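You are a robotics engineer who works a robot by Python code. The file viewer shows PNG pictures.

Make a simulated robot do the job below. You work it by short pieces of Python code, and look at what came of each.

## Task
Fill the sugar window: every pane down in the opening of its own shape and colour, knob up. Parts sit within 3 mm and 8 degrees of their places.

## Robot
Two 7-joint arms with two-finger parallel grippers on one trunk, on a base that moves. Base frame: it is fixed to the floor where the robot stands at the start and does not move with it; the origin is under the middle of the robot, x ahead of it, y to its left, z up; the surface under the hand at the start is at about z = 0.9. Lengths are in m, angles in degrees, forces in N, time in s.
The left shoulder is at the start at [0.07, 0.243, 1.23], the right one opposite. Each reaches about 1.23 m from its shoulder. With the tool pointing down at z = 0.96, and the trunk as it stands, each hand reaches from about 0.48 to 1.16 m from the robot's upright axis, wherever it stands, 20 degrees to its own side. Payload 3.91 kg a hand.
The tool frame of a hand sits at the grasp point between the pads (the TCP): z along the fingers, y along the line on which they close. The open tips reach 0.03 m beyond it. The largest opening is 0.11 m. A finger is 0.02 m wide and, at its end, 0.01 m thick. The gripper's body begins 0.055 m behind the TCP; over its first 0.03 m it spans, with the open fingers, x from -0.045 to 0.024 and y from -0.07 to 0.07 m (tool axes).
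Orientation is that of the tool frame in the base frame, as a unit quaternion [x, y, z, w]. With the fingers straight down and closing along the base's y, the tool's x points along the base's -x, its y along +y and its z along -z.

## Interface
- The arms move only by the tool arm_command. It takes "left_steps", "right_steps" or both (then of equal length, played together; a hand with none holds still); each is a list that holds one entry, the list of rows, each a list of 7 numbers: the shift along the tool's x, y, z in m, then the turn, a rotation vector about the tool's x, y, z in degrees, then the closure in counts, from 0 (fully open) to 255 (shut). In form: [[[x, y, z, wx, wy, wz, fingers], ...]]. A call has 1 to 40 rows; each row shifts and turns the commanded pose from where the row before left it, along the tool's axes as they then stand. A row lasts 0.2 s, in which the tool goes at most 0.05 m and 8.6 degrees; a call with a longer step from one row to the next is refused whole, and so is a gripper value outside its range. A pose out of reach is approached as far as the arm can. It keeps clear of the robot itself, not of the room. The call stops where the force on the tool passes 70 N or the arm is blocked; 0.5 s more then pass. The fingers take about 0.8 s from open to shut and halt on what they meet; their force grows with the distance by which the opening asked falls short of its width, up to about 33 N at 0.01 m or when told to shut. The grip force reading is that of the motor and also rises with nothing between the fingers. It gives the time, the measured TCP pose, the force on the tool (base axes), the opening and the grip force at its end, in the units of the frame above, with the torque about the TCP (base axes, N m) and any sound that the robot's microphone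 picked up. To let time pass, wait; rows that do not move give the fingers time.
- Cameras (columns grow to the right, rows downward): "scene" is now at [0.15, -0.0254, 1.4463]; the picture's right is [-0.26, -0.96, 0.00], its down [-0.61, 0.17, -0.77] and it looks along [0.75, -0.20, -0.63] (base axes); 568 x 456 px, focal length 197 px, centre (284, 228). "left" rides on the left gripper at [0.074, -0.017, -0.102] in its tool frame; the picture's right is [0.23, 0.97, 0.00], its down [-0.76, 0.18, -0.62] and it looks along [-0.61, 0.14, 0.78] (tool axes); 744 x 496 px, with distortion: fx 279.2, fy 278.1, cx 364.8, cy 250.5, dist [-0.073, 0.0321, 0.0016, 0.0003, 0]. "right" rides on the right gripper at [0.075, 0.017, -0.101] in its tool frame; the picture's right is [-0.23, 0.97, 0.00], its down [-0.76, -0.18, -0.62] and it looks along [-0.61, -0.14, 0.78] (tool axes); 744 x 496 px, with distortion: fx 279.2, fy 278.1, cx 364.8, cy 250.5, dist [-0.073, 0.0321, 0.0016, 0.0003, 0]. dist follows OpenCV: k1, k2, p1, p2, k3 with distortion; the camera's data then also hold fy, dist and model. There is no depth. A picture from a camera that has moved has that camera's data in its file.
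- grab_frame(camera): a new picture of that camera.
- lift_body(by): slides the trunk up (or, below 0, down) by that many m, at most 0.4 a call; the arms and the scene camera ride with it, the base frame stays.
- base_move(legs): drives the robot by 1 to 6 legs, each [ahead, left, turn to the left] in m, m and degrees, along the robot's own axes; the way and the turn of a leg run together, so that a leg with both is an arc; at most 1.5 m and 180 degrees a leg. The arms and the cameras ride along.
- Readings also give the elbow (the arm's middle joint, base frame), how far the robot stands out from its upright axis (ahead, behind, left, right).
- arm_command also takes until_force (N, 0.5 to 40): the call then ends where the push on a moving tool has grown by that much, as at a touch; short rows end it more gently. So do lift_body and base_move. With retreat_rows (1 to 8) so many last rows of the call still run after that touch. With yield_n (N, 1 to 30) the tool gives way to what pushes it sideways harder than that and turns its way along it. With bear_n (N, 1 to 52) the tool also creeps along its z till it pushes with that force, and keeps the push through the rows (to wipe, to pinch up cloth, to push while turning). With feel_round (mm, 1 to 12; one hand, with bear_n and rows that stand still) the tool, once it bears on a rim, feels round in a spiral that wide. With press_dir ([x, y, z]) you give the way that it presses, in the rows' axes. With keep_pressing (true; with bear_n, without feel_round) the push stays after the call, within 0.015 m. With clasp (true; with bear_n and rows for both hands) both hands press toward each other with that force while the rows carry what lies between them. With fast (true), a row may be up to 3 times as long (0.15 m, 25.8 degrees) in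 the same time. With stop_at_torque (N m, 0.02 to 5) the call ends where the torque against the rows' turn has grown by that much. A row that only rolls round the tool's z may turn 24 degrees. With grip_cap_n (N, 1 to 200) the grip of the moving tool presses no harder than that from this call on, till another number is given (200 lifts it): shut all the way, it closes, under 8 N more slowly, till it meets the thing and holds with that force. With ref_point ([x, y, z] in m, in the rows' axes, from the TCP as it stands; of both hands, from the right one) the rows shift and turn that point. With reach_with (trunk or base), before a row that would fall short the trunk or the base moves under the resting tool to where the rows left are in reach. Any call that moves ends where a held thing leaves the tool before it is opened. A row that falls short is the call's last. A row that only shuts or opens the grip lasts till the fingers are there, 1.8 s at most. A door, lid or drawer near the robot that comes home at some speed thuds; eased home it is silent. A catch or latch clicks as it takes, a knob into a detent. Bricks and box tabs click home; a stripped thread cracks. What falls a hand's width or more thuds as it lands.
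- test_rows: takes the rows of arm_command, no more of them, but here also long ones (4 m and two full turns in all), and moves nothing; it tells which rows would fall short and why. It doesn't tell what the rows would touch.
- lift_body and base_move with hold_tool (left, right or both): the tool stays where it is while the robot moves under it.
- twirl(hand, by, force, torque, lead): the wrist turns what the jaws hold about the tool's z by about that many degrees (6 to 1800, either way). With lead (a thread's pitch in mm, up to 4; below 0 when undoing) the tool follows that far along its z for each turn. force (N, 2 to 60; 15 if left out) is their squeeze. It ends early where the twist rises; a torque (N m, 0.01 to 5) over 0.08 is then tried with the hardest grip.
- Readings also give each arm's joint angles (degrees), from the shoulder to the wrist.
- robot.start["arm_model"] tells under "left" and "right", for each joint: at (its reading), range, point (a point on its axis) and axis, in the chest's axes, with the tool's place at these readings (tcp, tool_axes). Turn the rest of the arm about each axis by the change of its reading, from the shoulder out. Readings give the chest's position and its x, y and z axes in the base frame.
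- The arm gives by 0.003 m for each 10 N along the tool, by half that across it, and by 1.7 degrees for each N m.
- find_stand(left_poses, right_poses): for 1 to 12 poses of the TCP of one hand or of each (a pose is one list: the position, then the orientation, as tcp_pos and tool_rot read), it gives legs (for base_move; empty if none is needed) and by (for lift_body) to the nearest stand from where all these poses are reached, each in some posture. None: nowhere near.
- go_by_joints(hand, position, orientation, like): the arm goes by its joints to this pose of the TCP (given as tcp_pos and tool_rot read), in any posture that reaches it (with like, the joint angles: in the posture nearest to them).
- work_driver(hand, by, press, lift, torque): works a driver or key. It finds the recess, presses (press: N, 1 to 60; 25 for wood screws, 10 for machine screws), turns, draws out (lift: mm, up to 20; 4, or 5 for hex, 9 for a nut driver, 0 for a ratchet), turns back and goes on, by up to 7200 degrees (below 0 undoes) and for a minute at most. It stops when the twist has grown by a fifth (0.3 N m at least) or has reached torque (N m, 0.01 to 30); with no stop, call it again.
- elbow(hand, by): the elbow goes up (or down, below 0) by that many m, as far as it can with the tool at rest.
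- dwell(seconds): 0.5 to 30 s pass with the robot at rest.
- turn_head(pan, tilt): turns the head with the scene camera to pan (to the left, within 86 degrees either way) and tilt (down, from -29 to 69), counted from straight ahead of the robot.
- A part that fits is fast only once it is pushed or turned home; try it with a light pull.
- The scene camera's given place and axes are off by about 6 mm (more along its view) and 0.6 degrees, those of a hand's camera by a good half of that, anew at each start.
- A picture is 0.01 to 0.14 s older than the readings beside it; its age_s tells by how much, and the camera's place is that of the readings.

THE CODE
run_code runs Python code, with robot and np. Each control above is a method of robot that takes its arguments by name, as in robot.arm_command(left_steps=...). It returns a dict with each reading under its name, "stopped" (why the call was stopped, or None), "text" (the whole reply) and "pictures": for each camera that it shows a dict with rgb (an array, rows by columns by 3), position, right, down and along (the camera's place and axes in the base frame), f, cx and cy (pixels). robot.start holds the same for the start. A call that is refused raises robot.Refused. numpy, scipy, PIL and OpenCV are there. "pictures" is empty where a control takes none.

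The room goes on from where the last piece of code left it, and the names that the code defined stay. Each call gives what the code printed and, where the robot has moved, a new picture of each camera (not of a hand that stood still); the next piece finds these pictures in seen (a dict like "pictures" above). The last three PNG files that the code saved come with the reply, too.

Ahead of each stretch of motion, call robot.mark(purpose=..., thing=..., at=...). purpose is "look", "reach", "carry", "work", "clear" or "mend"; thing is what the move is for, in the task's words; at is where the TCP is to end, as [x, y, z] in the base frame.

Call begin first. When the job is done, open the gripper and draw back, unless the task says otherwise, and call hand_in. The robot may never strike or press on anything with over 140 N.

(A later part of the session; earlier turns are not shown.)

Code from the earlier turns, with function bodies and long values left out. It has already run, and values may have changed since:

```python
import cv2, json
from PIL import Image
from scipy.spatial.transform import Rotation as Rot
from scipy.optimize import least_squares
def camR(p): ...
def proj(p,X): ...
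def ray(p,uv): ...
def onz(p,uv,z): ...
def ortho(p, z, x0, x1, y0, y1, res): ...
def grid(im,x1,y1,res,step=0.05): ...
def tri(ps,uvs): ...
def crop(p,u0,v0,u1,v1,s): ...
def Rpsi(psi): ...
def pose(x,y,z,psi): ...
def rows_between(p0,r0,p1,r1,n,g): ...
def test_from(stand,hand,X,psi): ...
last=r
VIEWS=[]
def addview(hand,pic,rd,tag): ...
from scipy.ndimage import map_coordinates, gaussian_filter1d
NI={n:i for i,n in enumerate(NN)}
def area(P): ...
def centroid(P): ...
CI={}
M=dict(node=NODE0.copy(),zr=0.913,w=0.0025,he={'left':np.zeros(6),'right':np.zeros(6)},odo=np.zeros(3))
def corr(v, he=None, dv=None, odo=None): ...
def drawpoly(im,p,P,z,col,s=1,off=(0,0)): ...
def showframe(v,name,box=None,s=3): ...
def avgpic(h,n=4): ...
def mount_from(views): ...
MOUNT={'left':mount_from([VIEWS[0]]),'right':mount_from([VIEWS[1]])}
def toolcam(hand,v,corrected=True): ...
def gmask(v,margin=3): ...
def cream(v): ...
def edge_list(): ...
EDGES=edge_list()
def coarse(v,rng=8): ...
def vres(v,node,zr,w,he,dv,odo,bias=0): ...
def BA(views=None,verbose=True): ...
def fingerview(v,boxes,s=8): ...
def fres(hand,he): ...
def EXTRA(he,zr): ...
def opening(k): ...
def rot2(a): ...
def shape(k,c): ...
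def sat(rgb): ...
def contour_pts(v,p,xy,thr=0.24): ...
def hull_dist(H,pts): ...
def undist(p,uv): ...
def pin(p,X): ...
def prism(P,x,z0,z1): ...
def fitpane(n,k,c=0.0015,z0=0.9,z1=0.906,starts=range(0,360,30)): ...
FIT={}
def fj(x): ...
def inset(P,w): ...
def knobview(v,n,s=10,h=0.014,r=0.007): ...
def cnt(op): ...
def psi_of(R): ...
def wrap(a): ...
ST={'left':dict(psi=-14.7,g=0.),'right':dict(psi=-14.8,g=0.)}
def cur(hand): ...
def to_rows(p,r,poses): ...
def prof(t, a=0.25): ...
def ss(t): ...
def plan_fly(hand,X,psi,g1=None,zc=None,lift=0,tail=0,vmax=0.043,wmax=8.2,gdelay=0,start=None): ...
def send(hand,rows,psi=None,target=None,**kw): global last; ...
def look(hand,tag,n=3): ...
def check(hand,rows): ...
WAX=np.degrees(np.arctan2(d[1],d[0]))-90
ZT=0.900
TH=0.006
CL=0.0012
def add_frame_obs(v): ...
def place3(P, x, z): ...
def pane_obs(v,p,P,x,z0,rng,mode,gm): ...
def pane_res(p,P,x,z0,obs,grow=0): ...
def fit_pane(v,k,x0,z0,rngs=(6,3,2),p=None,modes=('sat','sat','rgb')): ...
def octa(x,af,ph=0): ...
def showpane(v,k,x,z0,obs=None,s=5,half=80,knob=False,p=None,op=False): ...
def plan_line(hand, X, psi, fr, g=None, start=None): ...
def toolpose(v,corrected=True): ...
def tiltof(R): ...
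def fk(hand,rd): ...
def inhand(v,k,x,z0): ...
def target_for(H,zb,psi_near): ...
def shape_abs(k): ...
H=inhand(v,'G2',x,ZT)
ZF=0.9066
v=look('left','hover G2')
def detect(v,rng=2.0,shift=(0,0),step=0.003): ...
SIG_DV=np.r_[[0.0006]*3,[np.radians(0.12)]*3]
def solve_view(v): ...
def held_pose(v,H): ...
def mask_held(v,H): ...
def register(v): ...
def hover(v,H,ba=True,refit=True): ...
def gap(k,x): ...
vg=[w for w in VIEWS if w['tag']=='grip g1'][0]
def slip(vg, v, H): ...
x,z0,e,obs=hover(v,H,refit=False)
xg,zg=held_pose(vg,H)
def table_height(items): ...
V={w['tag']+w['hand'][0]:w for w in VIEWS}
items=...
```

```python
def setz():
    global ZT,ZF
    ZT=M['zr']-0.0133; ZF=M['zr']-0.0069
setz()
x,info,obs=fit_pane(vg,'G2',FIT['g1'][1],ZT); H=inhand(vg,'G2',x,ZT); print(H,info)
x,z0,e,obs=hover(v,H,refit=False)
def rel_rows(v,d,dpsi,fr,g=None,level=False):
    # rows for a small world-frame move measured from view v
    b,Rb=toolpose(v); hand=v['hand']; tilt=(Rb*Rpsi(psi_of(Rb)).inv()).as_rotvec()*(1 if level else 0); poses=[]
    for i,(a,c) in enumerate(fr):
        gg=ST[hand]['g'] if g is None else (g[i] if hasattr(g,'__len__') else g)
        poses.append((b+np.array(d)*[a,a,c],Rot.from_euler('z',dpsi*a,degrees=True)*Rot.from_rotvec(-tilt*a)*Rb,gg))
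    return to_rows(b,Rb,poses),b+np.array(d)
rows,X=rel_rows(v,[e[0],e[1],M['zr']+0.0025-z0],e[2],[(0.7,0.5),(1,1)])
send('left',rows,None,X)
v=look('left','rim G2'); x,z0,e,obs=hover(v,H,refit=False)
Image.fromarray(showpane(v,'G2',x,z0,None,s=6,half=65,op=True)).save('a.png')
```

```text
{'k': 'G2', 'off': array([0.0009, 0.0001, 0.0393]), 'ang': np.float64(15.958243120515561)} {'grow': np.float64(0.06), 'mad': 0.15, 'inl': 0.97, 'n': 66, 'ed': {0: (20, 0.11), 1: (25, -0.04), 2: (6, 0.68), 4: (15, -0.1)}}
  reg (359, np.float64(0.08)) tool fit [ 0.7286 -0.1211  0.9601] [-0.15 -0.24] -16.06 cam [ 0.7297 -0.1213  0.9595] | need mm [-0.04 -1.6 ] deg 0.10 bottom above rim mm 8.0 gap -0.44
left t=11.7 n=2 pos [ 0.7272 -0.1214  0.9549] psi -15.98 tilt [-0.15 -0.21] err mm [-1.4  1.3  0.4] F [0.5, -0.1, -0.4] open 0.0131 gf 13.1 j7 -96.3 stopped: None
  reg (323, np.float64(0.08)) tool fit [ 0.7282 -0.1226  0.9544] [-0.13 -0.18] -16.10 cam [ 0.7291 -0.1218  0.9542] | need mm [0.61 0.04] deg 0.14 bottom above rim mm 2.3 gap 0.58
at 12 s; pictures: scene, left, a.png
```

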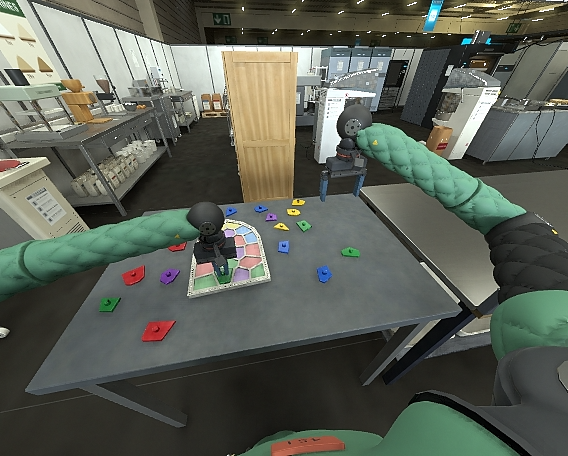

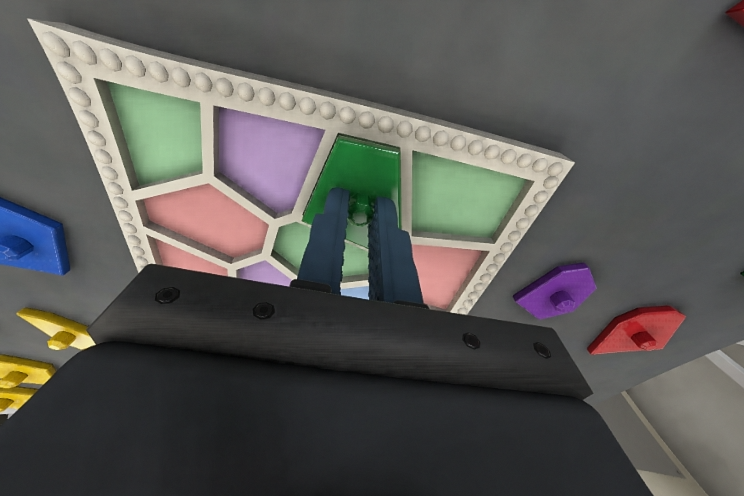

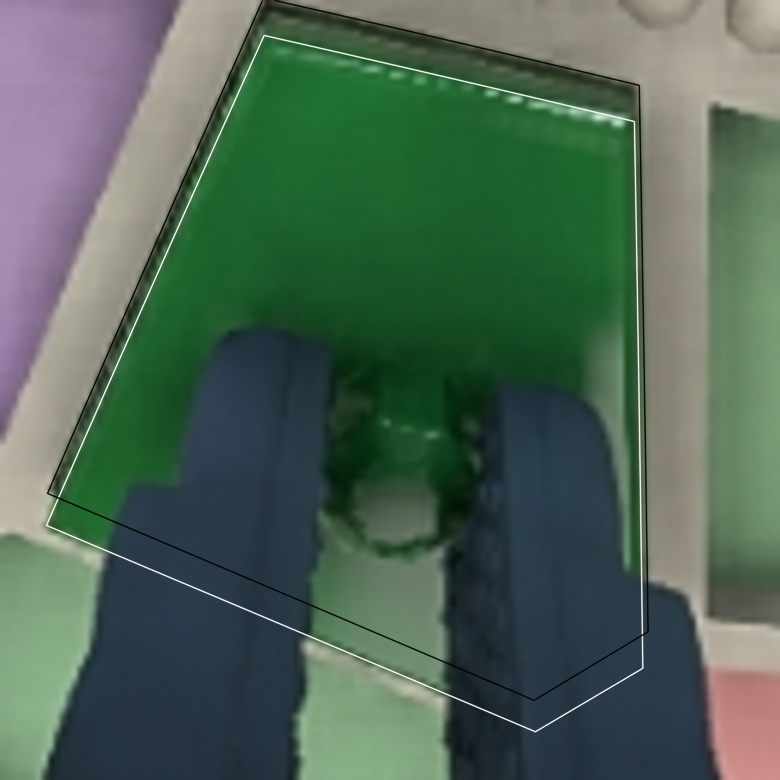

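```python
rows,X=rel_rows(v,[e[0],e[1],ZF-0.0003-z0],e[2],[(1,0.15),(1,0.4),(1,0.68),(1,0.88),(1,1)])
r=send('left',rows,None,X,until_force=3)
print(r['text'][:300])
v=look('left','seat G2'); x,z0,e,obs=hover(v,H,refit=False); print('slip',slip(vg,v,H))
Image.fromarray(showpane(v,'G2',x,z0,None,s=6,half=65,op=True)).save('a.png')
```

```text
left t=13.5 n=5 pos [ 0.7284 -0.1232  0.9475] psi -15.98 tilt [-0.13 -0.1 ] err mm [-0.4 -0.6  2.7] F [-0.6, 0.5, 0.1] open 0.0131 gf 13.5 j7 -96.5 stopped: stopped in row 5 (left hand): the force on the tool changed by as much as was asked; the commanded pose now lies on the row's line, as far along as the tool got
clock: 13.5
left_tcp_pos: [0.7284, -0.1232, 0.9475]
left_tool_rot: [0.139, 0.99, -0.001, 0.001]
left_force: [-0.6, 0.5, 0.1]
left_wrist_torque: [0.07, 0.03, -0.01]
left_opening: 0.0131
left_grip_force: 13.5
left_joint angles: [75.0, 39.0, -83.9, 124.8, -102.2, 93.5, -96.5]
left_elbow: [0.763, 0.3808
  reg (297, np.float64(0.08)) tool fit [ 0.7287 -0.123   0.9461] [-0.1  -0.21] -16.11 cam [ 0.7286 -0.1227  0.9455] | need mm [0.07 0.47] deg 0.15 bottom above rim mm -5.8 gap 0.69
slip [0.52 0.25 0.25]
at 14 s; pictures: scene, left, a.png
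```

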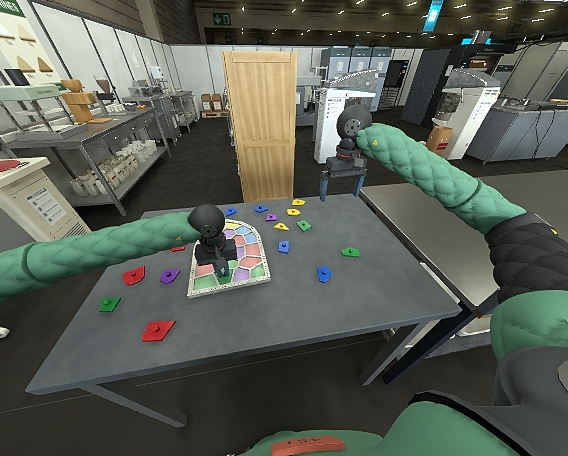

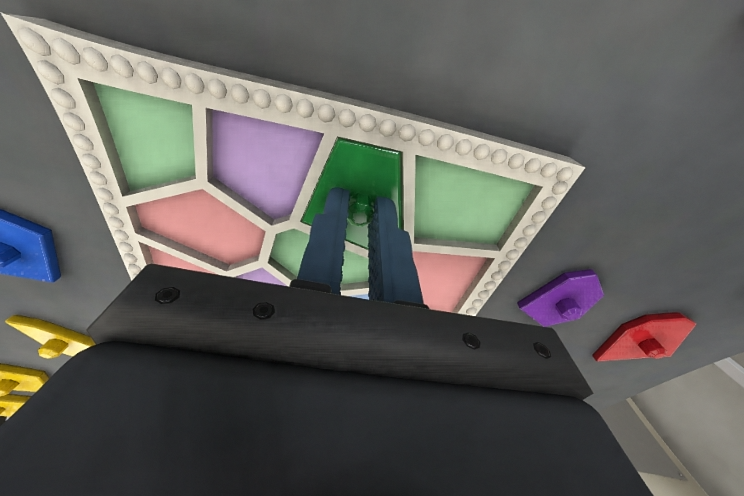

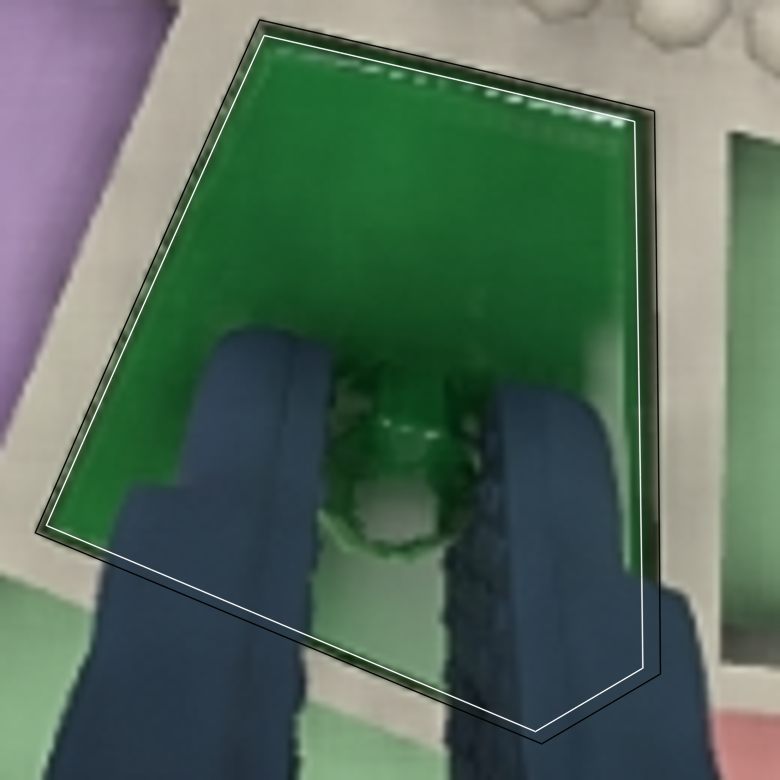

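```python
def setz():
    global ZT,ZF
    ZT=M['zr']-0.0133; ZF=M['zr']-0.0063
setz()
DONE=['g1']
BORD=M['node'][[NI[c] for c in 'ABCDEFGHIJKLMNOPQRSTUVW']]
def bead_clear(k,psi,op=0.024):
    c=centroid(shape_abs(k)); pts=np.array([[sx*0.01,sy*(op/2+0.01)] for sx in(1,-1) for sy in(1,-1)])@rot2(psi).T+c
    return (0.002-hull_dist(BORD,pts).max())*1e3   # beads begin about 2 mm outside the node line
def psi_rng(hand,xy):
    r=np.hypot(xy[0]-0.14,xy[1]+0.03); f=np.clip((r-0.55)/0.45,0,1)
    return (-50+55*f,235) if hand=='left' else (-265,15-50*f)
def options(hand,n):
    k,x=FIT[n]; c=centroid(shape_abs(k)); out=[]
    for j in range(-8,9):
        pl=WAX+45*j; lo,hi=psi_rng(hand,c)
        if not lo<=pl<=hi or bead_clear(k,pl)<0.5: continue
        for m in (-1,0,1):
            d=wrap(x[2])+360*m; pk=pl+d; lo,hi=psi_rng(hand,x[:2])
            if lo<=pk<=hi and abs(d)<195: out.append((pk,pl))
    return out
import functools
def schedule(hand,names,p0,ps0):
    opts={n:options(hand,n) for n in names}; cen={n:centroid(shape_abs(FIT[n][0])) for n in names}
    def mc(a,b,pa,pb): return max(np.linalg.norm(a-b)/0.04,abs(pa-pb)/8)+0.06*abs(pa-pb)
    mid=70 if hand=='left' else -100
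    @functools.lru_cache(None)
    def go(rem,ln,ps):
        if not rem: return 0,()
        p=p0 if ln is None else cen[ln]; best=(1e9,())
        for n in rem:
            for pk,pl in opts[n]:
                c=mc(p,FIT[n][1][:2],ps,pk)+mc(FIT[n][1][:2],cen[n],pk,pl)+0.002*abs(pl-mid); r=go(rem-{n},n,pl)
                if c+r[0]<best[0]: best=(c+r[0],((n,pk,pl),)+r[1])
        return best
    return go(frozenset(names),None,ps0)[1]
LEFT=['r1','g2','p1','r2','r3','p2','p3','r4','y1']
SCH=list(schedule('left',LEFT,centroid(shape_abs('G2')),-16))
for n,a,b in SCH: print(n,FIT[n][0],round(a),round(b),'bead clearance %.1f'%bead_clear(FIT[n][0],b))
```

```text
p1 P4 -24 164 bead clearance 57.9
y1 Y3 180 164 bead clearance 1.1
r4 R2 185 164 bead clearance 24.4
r3 R4 165 74 bead clearance 62.2
p3 P2 69 164 bead clearance 19.1
p2 P3 181 74 bead clearance 75.4
r2 R1 97 164 bead clearance 13.2
g2 G3 153 74 bead clearance 6.7
r1 R3 63 -16 bead clearance 6.9
at 14 s; pictures: none, as the robot has not moved
```

```python
GO=cnt(0.026); ZPRE=0.0625
def update_mount():
    for h in ['left','right']:
        vs=[w for w in VIEWS if w['hand']==h and w['tag']!='drive']
        if len(vs)>=2: MOUNT[h]=mount_from([dict(w,position=w.get('pos_raw',w['position'])) for w in vs])
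def look(hand,tag,n=3):
    v=addview(hand,avgpic(hand,n),last,tag); v['pos_raw']=v['position'].copy(); update_mount()
    t,Rm=MOUNT[hand]; Rc=Rot.from_matrix(camR(v).T)*Rm.inv()
    v['position']=(v['position']+v['tp']+Rc.apply(t))/2
    return v
def startpose(v):
    b,Rb=toolpose(v); h=v['hand']; return b,Rb,ST[h]['psi']+wrap(psi_of(Rb)-ST[h]['psi'])
def go_next(hand,v,n,psi,release=True,prev=None):
    k,x=FIT[n]; X=np.r_[x[:2],ZT+ZPRE]; g_old=ST[hand]['g']
    if release:
        ST[hand]['g']=GO
        rows=[[0,0,0,0,0,0,GO]]+plan_fly(hand,X,psi,zc=0.98,lift=1,tail=0,start=startpose(v)); ST[hand]['g']=g_old
        check(hand,rows)
        b=toolpose(v)[0]
        robot.mark(purpose="clear",thing=prev,at=[float(a) for a in b]); send(hand,rows[:1]); rows=rows[1:]
    else:
        rows=plan_fly(hand,X,psi,GO,start=startpose(v)); check(hand,rows)
    robot.mark(purpose="reach",thing=name(n),at=[float(x[0]),float(x[1]),ZT+0.039])
    send(hand,rows,psi,X)
    w=look(hand,'pre '+n); print('  reg',register(w),(w.get('dv',np.zeros(6))[:3]*1e3).round(1))
    return w
def name(n): return dict(r='red',g='green',b='blue',y='yellow',p='purple')[n[0]]+' pane'
def measure(w,n,wide=True):
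    k,x0=FIT[n]; x,info,obs=fit_pane(w,k,x0,ZT,rngs=(8,4,2,2) if wide else (4,2,2),modes=('sat','sat','sat','rgb') if wide else ('sat','sat','rgb'))
    print('  ',n,k,x,'moved mm',((x-x0)[:2]*1e3).round(1),'deg %.1f'%(x[2]-x0[2]),info); return x,info,obs
n,pk,pl=SCH[0]
v=go_next('left',v,n,pk,prev='green pane')
x,info,obs=measure(v,n)
Image.fromarray(showpane(v,FIT[n][0],x,ZT,obs,s=5,half=65,knob=(0.0135,0.010,0.007,0.014))).save('a.png')
```

```text
left t=14.1 n=1 pos [ 0.7287 -0.1236  0.9461] psi -15.98 tilt [-0.02 -0.11] err mm None F [-0.4, 0.2, -0.5] open 0.0261 gf 0.0 j7 -96.5 stopped: None
left t=16.2 n=8 pos [0.8241 0.0339 0.9635] psi -23.18 tilt [-0.31  0.18] err mm [-2.5  0.4  1.7] F [0.0, 0.3, 0.2] open 0.0261 gf 0.0 j7 -123.6 stopped: None
  reg (342, np.float64(0.09)) [-0.3  0.2 -0.6]
   p1 P4 [  0.8276   0.0341 172.2065] moved mm [0.9 0.6] deg 0.1 {'grow': np.float64(0.08), 'mad': 0.15, 'inl': 1.0, 'n': 74, 'ed': {0: (12, 0.04), 1: (6, 0.01), 2: (10, 0.09), 3: (18, -0.11), 4: (12, 0.27), 5: (16, -0.03)}}
at 16 s; pictures: scene, left, a.png
```

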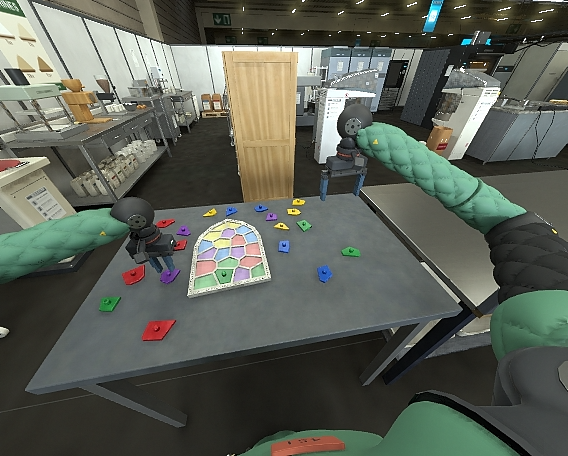

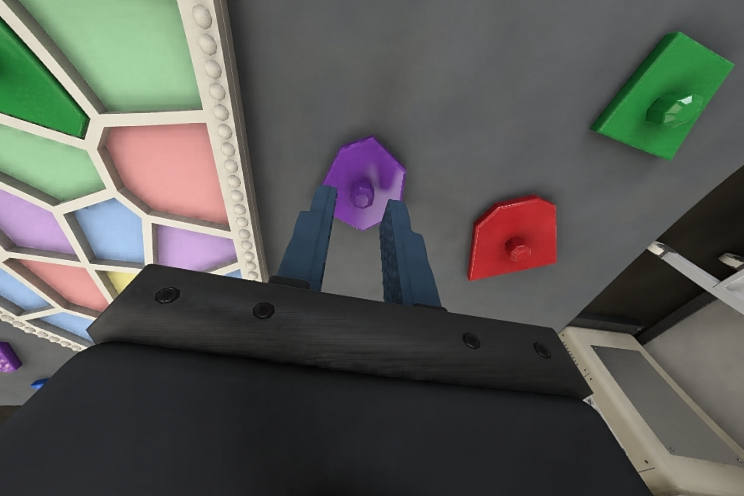

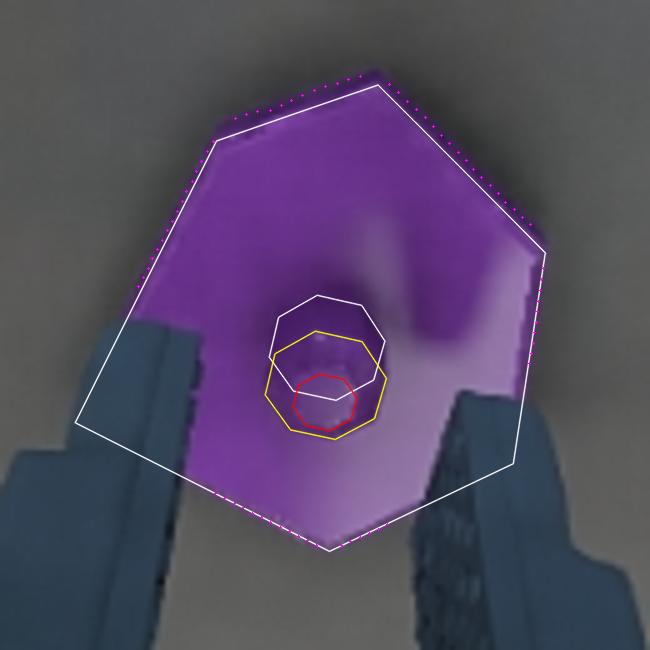

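```python
ZH=0.039
def grasp(hand,v,n,x,pk):
    k=FIT[n][0]; FIT[n]=(k,x); b,Rb,ps=startpose(v)
    psi=pk+((WAX+x[2]-pk+22.5)%45-22.5); d=np.r_[x[:2],ZT+ZH]-b
    assert np.linalg.norm(d[:2])<0.012 and abs(psi-ps)<15,(d,psi,ps)
    fr=[(0.8,0.3),(1,0.72),(1,1)] if np.linalg.norm(d[:2])<0.005 and abs(psi-ps)<5 else [(0.45,0.1),(0.9,0.3),(1,0.7),(1,1)]
    rows,X=rel_rows(v,d,psi-ps,fr,level=True)
    send(hand,rows+[[0,0,0,0,0,0,255]],psi,X,grip_cap_n=14)
    assert 0.0115<last[hand+'_opening']<0.0145
    w=look(hand,'grip '+n); rg=register(w)
    x2,info,obs=fit_pane(w,k,x,ZT,rngs=(5,3,2)); H=inhand(w,k,x2,ZT); H['vg']=w; H['n']=n
    print('  reg',rg,'in hand mm',(H['off']*1e3).round(2),'ang',round((H['ang']+WAX+22.5)%45-22.5,2),info)
    H['img']=showpane(w,k,x2,ZT,obs,s=4,half=75)
    assert info['inl']>0.8 and abs(H['off'][1])<0.001,'check in-hand fit'
    return w,H
def carry(hand,v,H,pl,hz=0.0055):
    X,psi=target_for(H,M['zr']+hz,pl)
    rows=plan_fly(hand,X,psi,zc=0.984,lift=1,tail=1,start=startpose(v)); check(hand,rows)
    robot.mark(purpose="carry",thing=name(H['n']),at=[float(X[0]),float(X[1]),float(ZF+H['off'][2])])
    send(hand,rows,psi,X)
    w=look(hand,'hover '+H['k']); x,z0,e,_=hover(w,H,refit=False); sl=slip(H['vg'],w,H); print('  slip',sl)
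    H['img2']=showpane(w,H['k'],x,z0,None,s=4,half=75,op=True); H['slip']=sl
    return w,x,z0,e
v,H=grasp('left',v,n,x,pk)
v,x,z0,e=carry('left',v,H,pl); BA()
Image.fromarray(np.hstack([H['img'],H['img2']])).save('a.png')
```

```text
left t=18.2 n=4 pos [0.8281 0.0348 0.9376] psi -23.90 tilt [ 0.11 -0.02] err mm [ 0.5  0.7 -0.7] F [-1.3, 1.1, 3.8] open 0.0133 gf 11.5 j7 -124.7 stopped: None
  reg (240, np.float64(0.1)) in hand mm [ 0.56  0.11 39.1 ] ang 0.42 {'grow': np.float64(0.08), 'mad': 0.16, 'inl': 1.0, 'n': 65, 'ed': {0: (4, 0.34), 1: (1, 0.04), 2: (12, 0.04), 3: (18, -0.07), 4: (12, 0.2), 5: (18, -0.08)}}
left t=24.2 n=28 pos [ 0.9299 -0.1993  0.9548] psi 163.67 tilt [0.36 0.06] err mm [ 1.5  0.6 -2.4] F [-1.0, -0.2, 0.3] open 0.0132 gf 12.5 j7 62.2 stopped: None
  reg (354, np.float64(0.16)) tool fit [ 0.9302 -0.2001  0.9553] [ 0.43 -0.01] -196.39 cam [ 0.93   -0.1993  0.9552] | need mm [-2.21  0.34] deg 0.13 bottom above rim mm 3.3 gap -0.83
  slip [ 0.22 -0.5   3.75]
zr 0.9129 +-0.0004 w 0.00298 bias 0.10 odo [ 0.0007  0.0008 -0.0018] node sd 0.0003
left he mm [ 2.98 -0.32 -1.11] deg [-0.05 -0.02 -0.24] sd [0.22 0.24 0.38] [0.05 0.05 0.05]
right he mm [-1.08  3.75  0.2 ] deg [ 0.42 -0.24  0.11] sd [0.29 0.29 0.43] [0.08 0.08 0.08]
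   right idle1 532 mad px 0.11 [-0.02 -0.26 -0.28] [ 0.04  0.02 -0.  ]
   left grip g1 123 mad px 0.07 [-0.01  0.09 -0.26] [-0.04 -0.07  0.  ]
   left hover G2 359 mad px 0.08 [ 0.24 -0.47 -0.81] [-0.01  0.08 -0.03]
   left rim G2 323 mad px 0.08 [-0.55 -0.63 -0.44] [ 0.03 -0.08 -0.07]
   left seat G2 297 mad px 0.08 [-0.31  0.46 -0.26] [ 0.01  0.04 -0.02]
   left pre p1 342 mad px 0.08 [-0.16  0.07 -0.31] [ 0.01 -0.05  0.04]
   left grip p1 240 mad px 0.09 [-0.33 -0.23 -0.63] [-0.03 -0.06 -0.03]
   left hover P4 354 mad px 0.09 [ 0.7   0.02 -0.17] [0.09 0.   0.03]
at 24 s; pictures: scene, left, a.png
```

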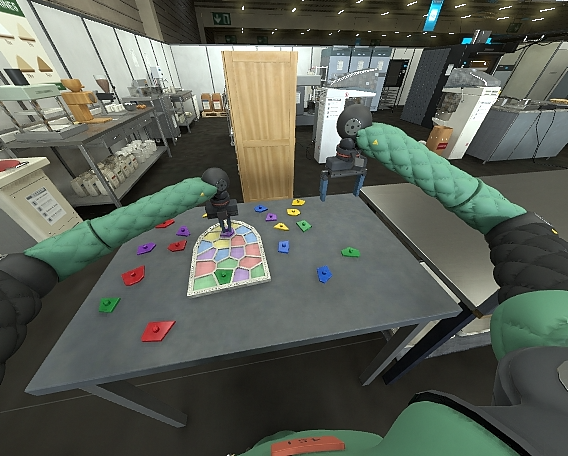

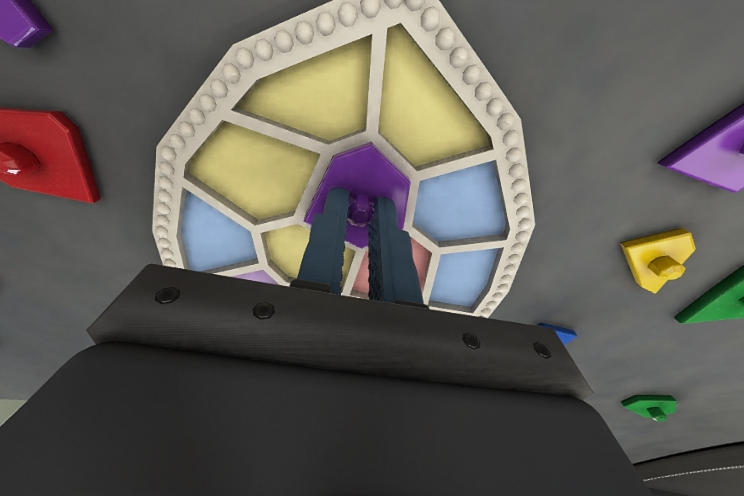

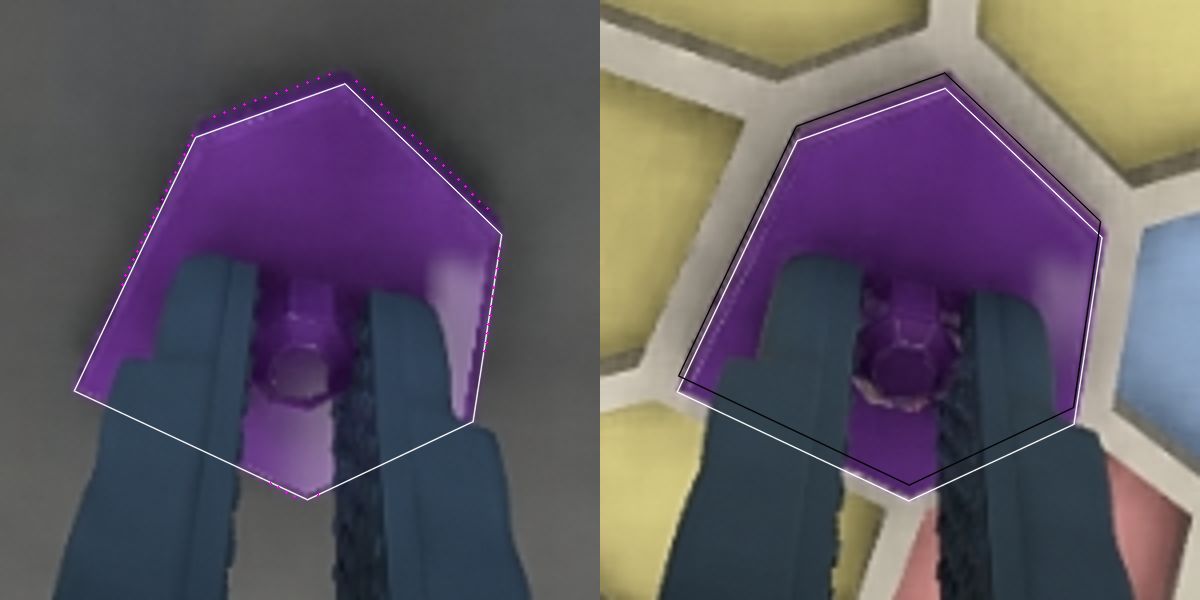

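```python
def refresh(H):
    w=H['vg']; k=H['k']; setz(); x0,_=held_pose(w,H)
    x,info,obs=fit_pane(w,k,x0,ZT,rngs=(3,2),modes=('sat','rgb')); H.update(inhand(w,k,x,ZT))
def hover(v,H,ba=True):
    mask_held(v,H); rg=register(v)
    if ba: BA(verbose=False); refresh(H)
    x,z0=held_pose(v,H); k=H['k']
    xs,info,obs=fit_pane(v,k,x,z0,rngs=(3,2),modes=('sat','sat'))
    b,Rb=toolpose(v); c=centroid(shape_abs(k)); e=np.r_[c-x[:2],wrap(-x[2])]
    print('  reg',rg,'tool',b,tiltof(Rb).round(2),'off',(H['off']*1e3).round(2),'| need mm',(e[:2]*1e3).round(2),'deg %.2f'%e[2],'above rim %.1f'%((z0-M['zr'])*1e3),'gap %.2f'%(gap(k,x)*1e3))
    print('  direct refit differs by',((xs-x)[:2]*1e3).round(2),'%.2f deg'%(xs[2]-x[2]),'inl',info['inl'],'grow',info['grow'])
    H['img2']=showpane(v,k,x,z0,obs,s=4,half=75,op=True); H['dd']=(np.linalg.norm((xs-x)[:2]),abs(xs[2]-x[2]),info['inl'])
    return x,z0,e
x,z0,e=hover(v,H)
Image.fromarray(np.hstack([H['img'],H['img2']])).save('a.png')
print(fres('left',M['he']['left']),MOUNT['left'][0],MOUNT['right'][0])
```

```text
reg (357, np.float64(0.09)) tool [ 0.9302 -0.2001  0.9553] [ 0.44 -0.02] off [ 1.36  0.26 38.44] | need mm [-2.93  0.72] deg 0.20 above rim 3.9 gap -1.42
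  direct refit differs by [-1.03  0.2 ] -0.18 deg inl 0.94 grow -0.03
[ 0.0889 -0.2956  0.0068  0.5975 -0.0209 -0.055  -0.581   0.3857] [ 0.0734 -0.0166 -0.1012] [ 0.0742  0.0169 -0.1017]
at 24 s; pictures: a.png
```

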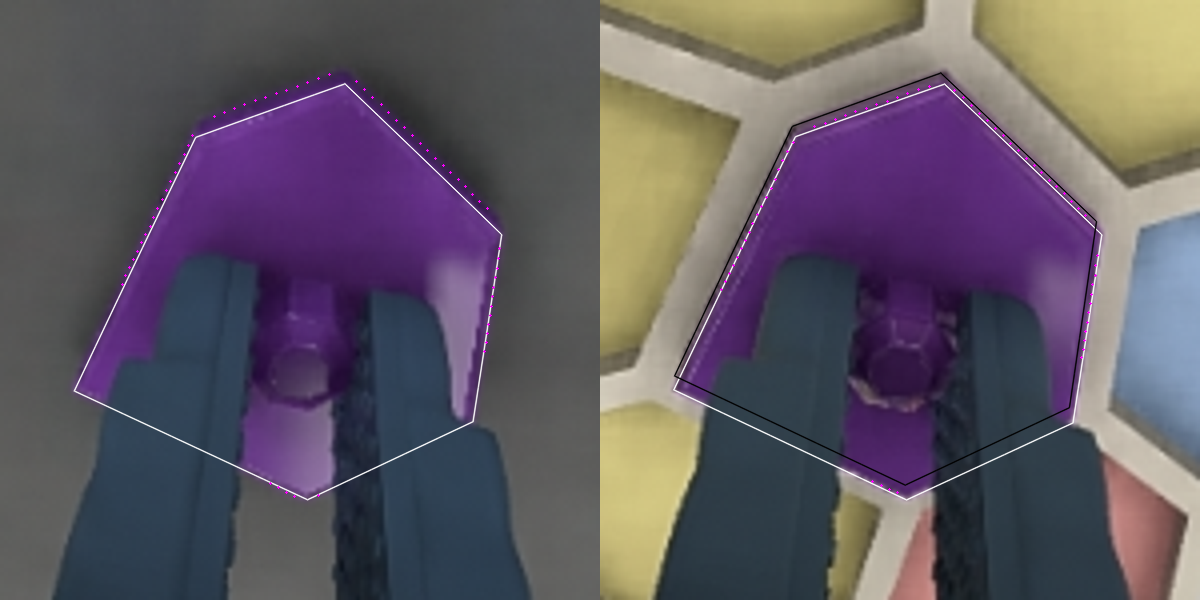

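```python
def seat(hand,v,H,x,z0,e):
    assert np.linalg.norm(e[:2])<0.007 and abs(e[2])<6 and z0-M['zr']>0.0015
    D=z0-(ZF-0.0008); h=z0-M['zr']
    zs=[0.4*(h-0.002) if h>0.002 else 0, max(h-0.002,0.0005), h+0.0005, h+0.0035, D-0.001, D]
    fr=list(zip([0.75,1,1,1,1,1],np.array(zs)/D))
    rows,X=rel_rows(v,[e[0],e[1],-D],e[2],fr)
    send(hand,rows,None,X,until_force=3)
    w=look(hand,'seat '+H['k']); mask_held(w,H); rg=register(w); x,z0=held_pose(w,H); k=H['k']; c=centroid(shape_abs(k))
    print('  seated? reg',rg,'depth %.1f'%((M['zr']-z0)*1e3),'off mm',((x[:2]-c)*1e3).round(2),'deg %.2f'%wrap(x[2]),'gap %.2f'%(gap(k,x)*1e3),'torque',last[hand+'_wrist_torque'])
    H['img3']=showpane(w,k,x,z0,None,s=4,half=75,op=True); H['depth']=M['zr']-z0
    return w
v=seat('left',v,H,x,z0,e)
Image.fromarray(np.hstack([H['img'],H['img3']])).save('a.png')
```

```text
left t=26.0 n=6 pos [ 0.9257 -0.1979  0.9457] psi 164.13 tilt [0.37 0.18] err mm [-1.6  1.4  1.5] F [-0.6, -0.7, -0.5] open 0.0133 gf 12.7 j7 62.9 stopped: stopped in row 6 (left hand): the force on the tool changed by as much as was asked; the commanded pose now lies on the row's line, as far along as the tool got
  seated? reg (343, np.float64(0.1)) depth 5.3 off mm [0.03 0.03] deg 0.28 gap 1.08 torque [-0.01, -0.02, 0.01]
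at 26 s; pictures: scene, left, a.png
```

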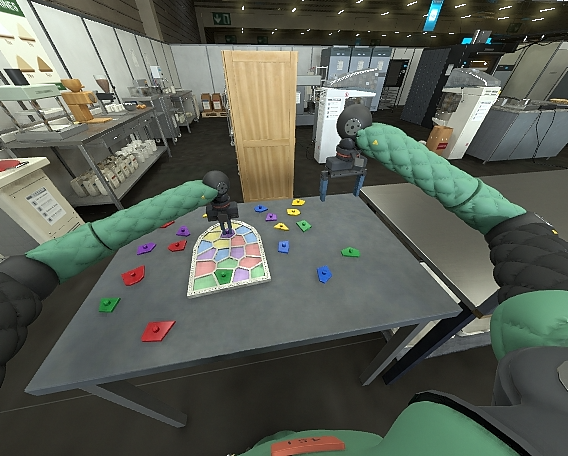

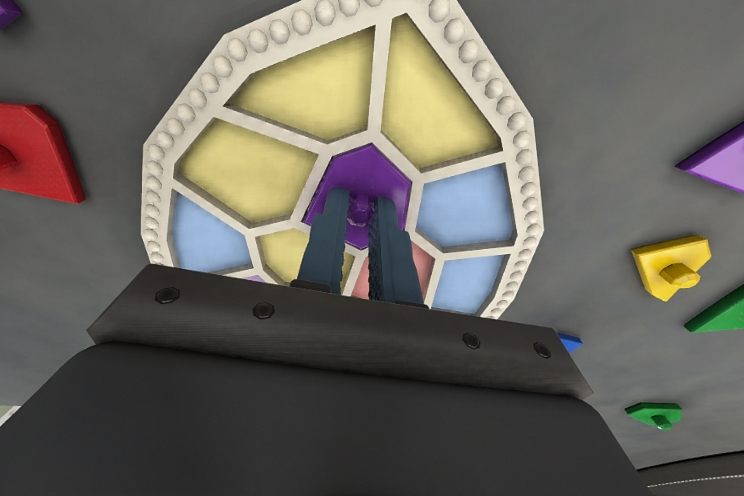

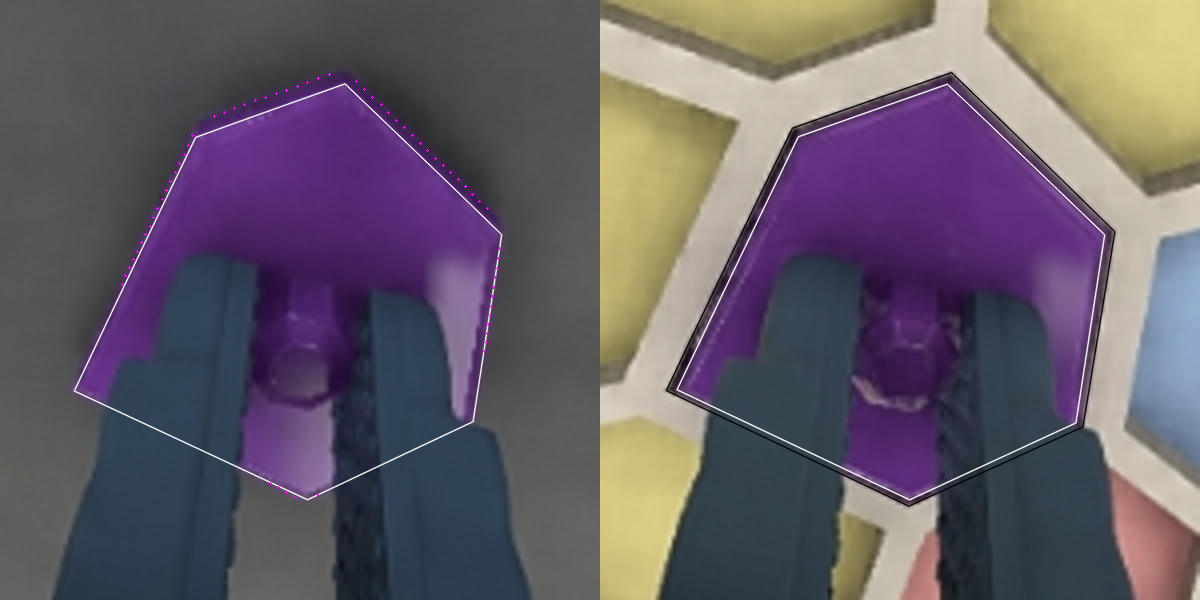

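```python
def vis(w,n):
    uv=proj(corr(w),np.r_[FIT[n][1][:2],ZT]); d=np.r_[FIT[n][1][:2],ZT]-w['position']
    return 15<uv[0]<729 and 15<uv[1]<480 and d@w['along']/np.linalg.norm(d)>0.55 and not gmask(w,0)[int(uv[1]),int(uv[0])]
def prefit(n,verbose=False):
    # best estimate of a lying pane from the views taken so far
    k,x0=FIT[n]; res=[]
    for w in VIEWS:
        if not vis(w,n): continue
        try: x,info,obs=fit_pane(w,k,x0,ZT,rngs=(6,3,2,1.5),modes=('sat','sat','sat','rgb'))
        except Exception as ex: continue
        if info['n']>40 and info['inl']>0.85 and len(info['ed'])>=3: res.append((x,1/np.linalg.norm(np.r_[x[:2],ZT]-w['position'])**2))
        if verbose: print(w['tag'],x,info['inl'],info['n'])
    if res:
        xs=np.array([r[0] for r in res]); x=np.median(xs,0); FIT[n]=(k,x); print('  prefit',n,len(res),x)
prefit('y1',True)
DONE.append('p1')
n,pk,pl=SCH[1]; pk+=(WAX+FIT[n][1][2]-pk+22.5)%45-22.5
v=go_next('left',v,n,pk,prev='purple pane')
x,info,obs=measure(v,n)
Image.fromarray(showpane(v,FIT[n][0],x,ZT,obs,s=5,half=65,knob=(0.0135,0.010,0.007,0.014))).save('a.png')
```

```text
drive [ 1.1195 -0.1724  4.6501] 0.87 77
idle1 [ 1.1198 -0.1737  4.0079] 0.85 78
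  prefit y1 1 [ 1.1195 -0.1724  4.6501]
left t=26.6 n=1 pos [ 0.9259 -0.1976  0.9457] psi 164.13 tilt [0.49 0.16] err mm None F [-1.5, 0.6, 1.0] open 0.0258 gf 0.1 j7 62.8 stopped: None
left t=28.7 n=8 pos [ 1.1191 -0.1723  0.9618] psi 168.41 tilt [-0.43  0.27] err mm [-0.4  0.1 -0.3] F [0.1, 0.2, 0.2] open 0.0263 gf 0.0 j7 44.5 stopped: None
  reg (0, None) [0. 0. 0.]
   y1 Y3 [ 1.1169 -0.1701 14.7061] moved mm [-2.5  2.3] deg 10.1 {'grow': np.float64(-0.17), 'mad': 0.33, 'inl': 0.82, 'n': 38, 'ed': {0: (8, -0.35), 1: (5, 0.05), 2: (4, -0.2), 3: (19, -0.11), 4: (2, 0.4)}}
at 29 s; pictures: scene, left, a.png
```

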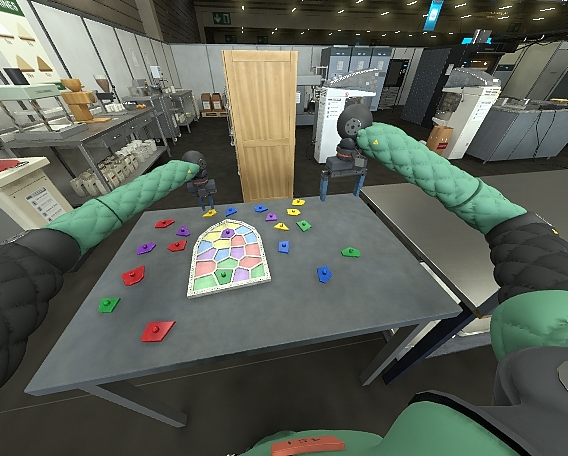

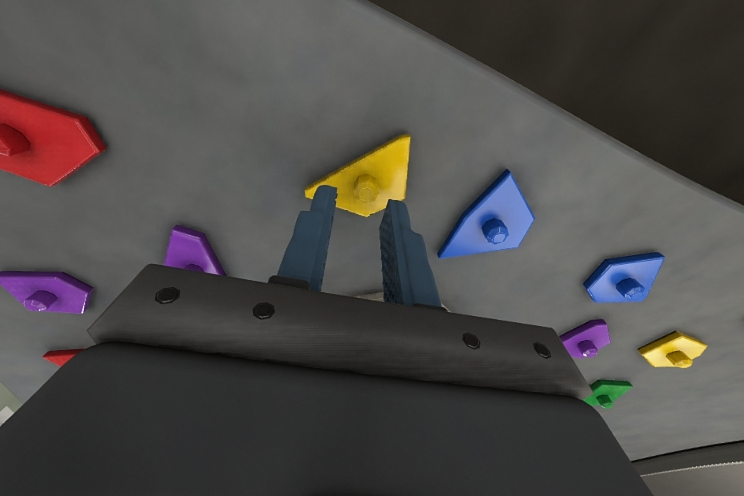

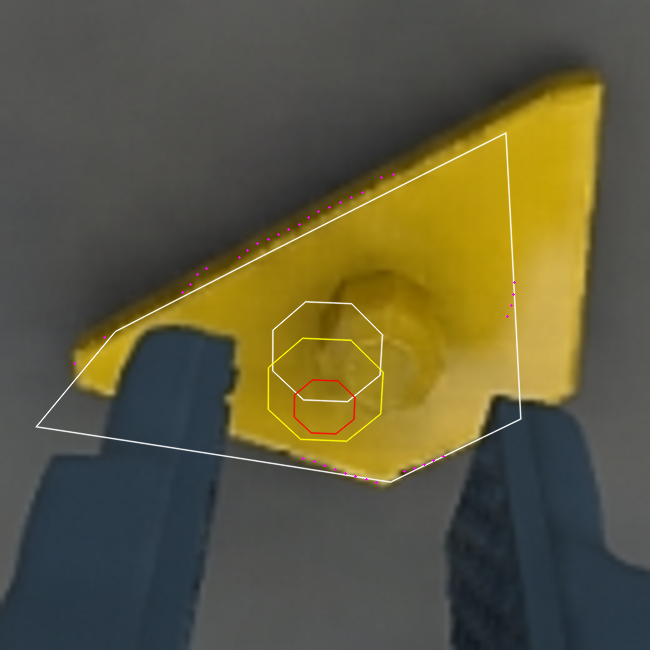

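```python
def globalfit(w,n,cands=None):
    p=corr(w); c=contour_pts(w,p,FIT[n][1][:2],thr=0.2); pts=undist(p,c)[::2]; out={}
    for k in cands or [k for k in CI if k[0].lower()==n[0]]:
        P=shape(k,CL); best=None
        for a in range(0,360,24):
            s=least_squares(lambda y:hull_dist(pin(p,prism(P,y,ZT,ZT+TH)),pts),np.r_[FIT[n][1][:2],a],x_scale=[1e-3,1e-3,2],loss='soft_l1',f_scale=0.7,max_nfev=25)
            if best is None or s.cost<best.cost: best=s
        out[k]=(round(best.cost/len(pts),3),np.r_[best.x[:2],wrap(best.x[2])])
    return out
g=globalfit(v,'y1'); print(g)
k=min(g,key=lambda a:g[a][0]); FIT['y1']=(k,g[k][1])
x,info,obs=measure(v,'y1',wide=False)
V={w['tag']+w['hand'][0]:w for w in VIEWS}
for n_ in ['y2']:
    for t in ['seat P4l','hover P4l','hover G2l','startr']: print(n_,t,globalfit(V[t],n_))
for n_ in ['b4','b3']: print(n_,globalfit(v,n_))
Image.fromarray(showpane(v,k,x,ZT,obs,s=5,half=65,knob=(0.0135,0.010,0.007,0.014))).save('a.png')
```

```text
{'Y1': (np.float64(3.753), array([ 1.1197, -0.1841, 54.0988])), 'Y2': (np.float64(3.528), array([ 1.1163, -0.1779, 42.1935])), 'Y3': (np.float64(1.619), array([ 1.1232, -0.1789, 15.2271])), 'Y4': (np.float64(0.18), array([ 1.1216, -0.1774, 76.9233]))}
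   y1 Y4 [ 1.1205 -0.1773 76.8616] moved mm [-1.1  0.1] deg -0.1 {'grow': np.float64(-0.38), 'mad': 0.17, 'inl': 0.97, 'n': 62, 'ed': {0: (6, -0.18), 1: (25, 0.05), 3: (19, 0.03), 5: (12, 0.04)}}
y2 seat P4l {'Y1': (np.float64(2.496), array([  0.8605,  -0.4129, 126.332 ])), 'Y2': (np.float64(2.688), array([  0.8616,  -0.4096, 162.9589])), 'Y3': (np.float64(0.914), array([  0.8655,  -0.4157, 114.5025])), 'Y4': (np.float64(0.782), array([  0.8651,  -0.4169, 178.6707]))}
y2 hover P4l {'Y1': (np.float64(2.402), array([  0.8605,  -0.4127, 126.4093])), 'Y2': (np.float64(2.721), array([   0.8618,   -0.4153, -168.8328])), 'Y3': (np.float64(0.772), array([  0.8656,  -0.4157, 114.6115])), 'Y4': (np.float64(0.681), array([  0.8651,  -0.4169, 178.3977]))}
Traceback (most recent call last):
  File "code35", line 16, in <module>
    for t in ['seat P4l','hover P4l','hover G2l','startr']: print(n_,t,globalfit(V[t],n_))
                                                                       ~~~~~~~~~^^^^^^^^^
  File "code35", line 3, in globalfit
    p=corr(w); c=contour_pts(w,p,FIT[n][1][:2],thr=0.2); pts=undist(p,c)[::2]; out={}
                                                             ~~~~~~^^^^^
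  File "code13", line 31, in undist
    c=ray(p,uv)@camR(p).T; return c[:,:2]/c[:,2:]*p['f']
      ~~~^^^^^^
  File "code2", line 17, in ray
    xd=(uv[...,0]-p['cx'])/p['f']; yd=(uv[...,1]-p['cy'])/p.get('fy',p['f'])
        ~~^^^^^^^
IndexError: too many indices for array: array is 0-dimensional, but 1 were indexed
at 29 s; pictures: none, as the robot has not moved
```

```python
im1=showpane(v,'Y4',x,ZT,obs,s=5,half=65,knob=(0.0135,0.010,0.007,0.014))
w=V['seat P4l']; ims=[im1]
for k,x0 in [('Y3',[0.8655,-0.4157,114.5]),('Y4',[0.8651,-0.4169,178.6])]:
    xx,inf,ob=fit_pane(w,k,np.array(x0),ZT); print(k,xx,inf); ims.append(showpane(w,k,xx,ZT,ob,s=5,half=65))
    for t in ['startr','drivel']: print('   ',t,fit_pane(V[t],k,np.array(x0),ZT,rngs=(3,2,1.5))[:2])
Image.fromarray(np.hstack(ims)).save('a.png')
showframe(V['seat P4l'],'b.png',box=[130,0,560,290],s=3)
for n_ in ['b4','b3']: print(n_,globalfit(v,n_))
```

```text
Y3 [  0.8652  -0.4159 115.1204] {'grow': np.float64(0.21), 'mad': 0.25, 'inl': 0.96, 'n': 110, 'ed': {0: (28, 0.49), 1: (12, -0.48), 2: (24, 0.15), 3: (35, -0.04), 4: (11, 0.03)}}
    startr (array([  0.8655,  -0.4166, 115.1611]), {'grow': np.float64(-0.2), 'mad': 0.18, 'inl': 1.0, 'n': 93, 'ed': {0: (31, 0.03), 1: (7, -0.17), 2: (9, -0.0), 3: (35, 0.03), 4: (11, -0.07)}})
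    drivel (array([  0.8646,  -0.4162, 115.2217]), {'grow': np.float64(0.17), 'mad': 0.07, 'inl': 1.0, 'n': 113, 'ed': {0: (31, -0.01), 1: (12, 0.03), 2: (24, 0.01), 3: (35, 0.03), 4: (11, -0.07)}})
Y4 [  0.864   -0.4173 175.7191] {'grow': np.float64(-0.24), 'mad': 0.45, 'inl': 0.73, 'n': 88, 'ed': {0: (13, -0.0), 1: (24, 0.1), 3: (36, -0.02), 5: (15, 0.17)}}
    startr (array([  0.8636,  -0.4182, 176.4312]), {'grow': np.float64(-1.07), 'mad': 0.42, 'inl': 0.9, 'n': 71, 'ed': {0: (11, 0.3), 1: (9, -0.16), 3: (37, -0.03), 5: (14, -0.51)}})
    drivel (array([  0.8639,  -0.417 , 178.4441]), {'grow': np.float64(-0.52), 'mad': 0.64, 'inl': 0.74, 'n': 97, 'ed': {0: (17, 0.37), 1: (25, -0.22), 3: (39, -0.01), 5: (16, -0.67)}})
b4 {'B1': (np.float64(2.34), array([ 1.0929, -0.2656,  7.0328])), 'B3': (np.float64(0.129), array([ 1.0927, -0.2651, -0.629 ])), 'B2': (np.float64(1.991), array([  1.0929,  -0.2646, 159.7287])), 'B4': (np.float64(1.92), array([   1.0926,   -0.2659, -103.1423]))}
b3 {'B1': (np.float64(1.436), array([  1.0403,  -0.3983, 107.4057])), 'B3': (np.float64(0.934), array([ 1.0392, -0.3988, 99.8745])), 'B2': (np.float64(1.645), array([   1.0375,   -0.4009, -152.0093])), 'B4': (np.float64(0.167), array([ 1.0393, -0.3983, -2.1705]))}
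at 29 s; pictures: a.png, b.png
```

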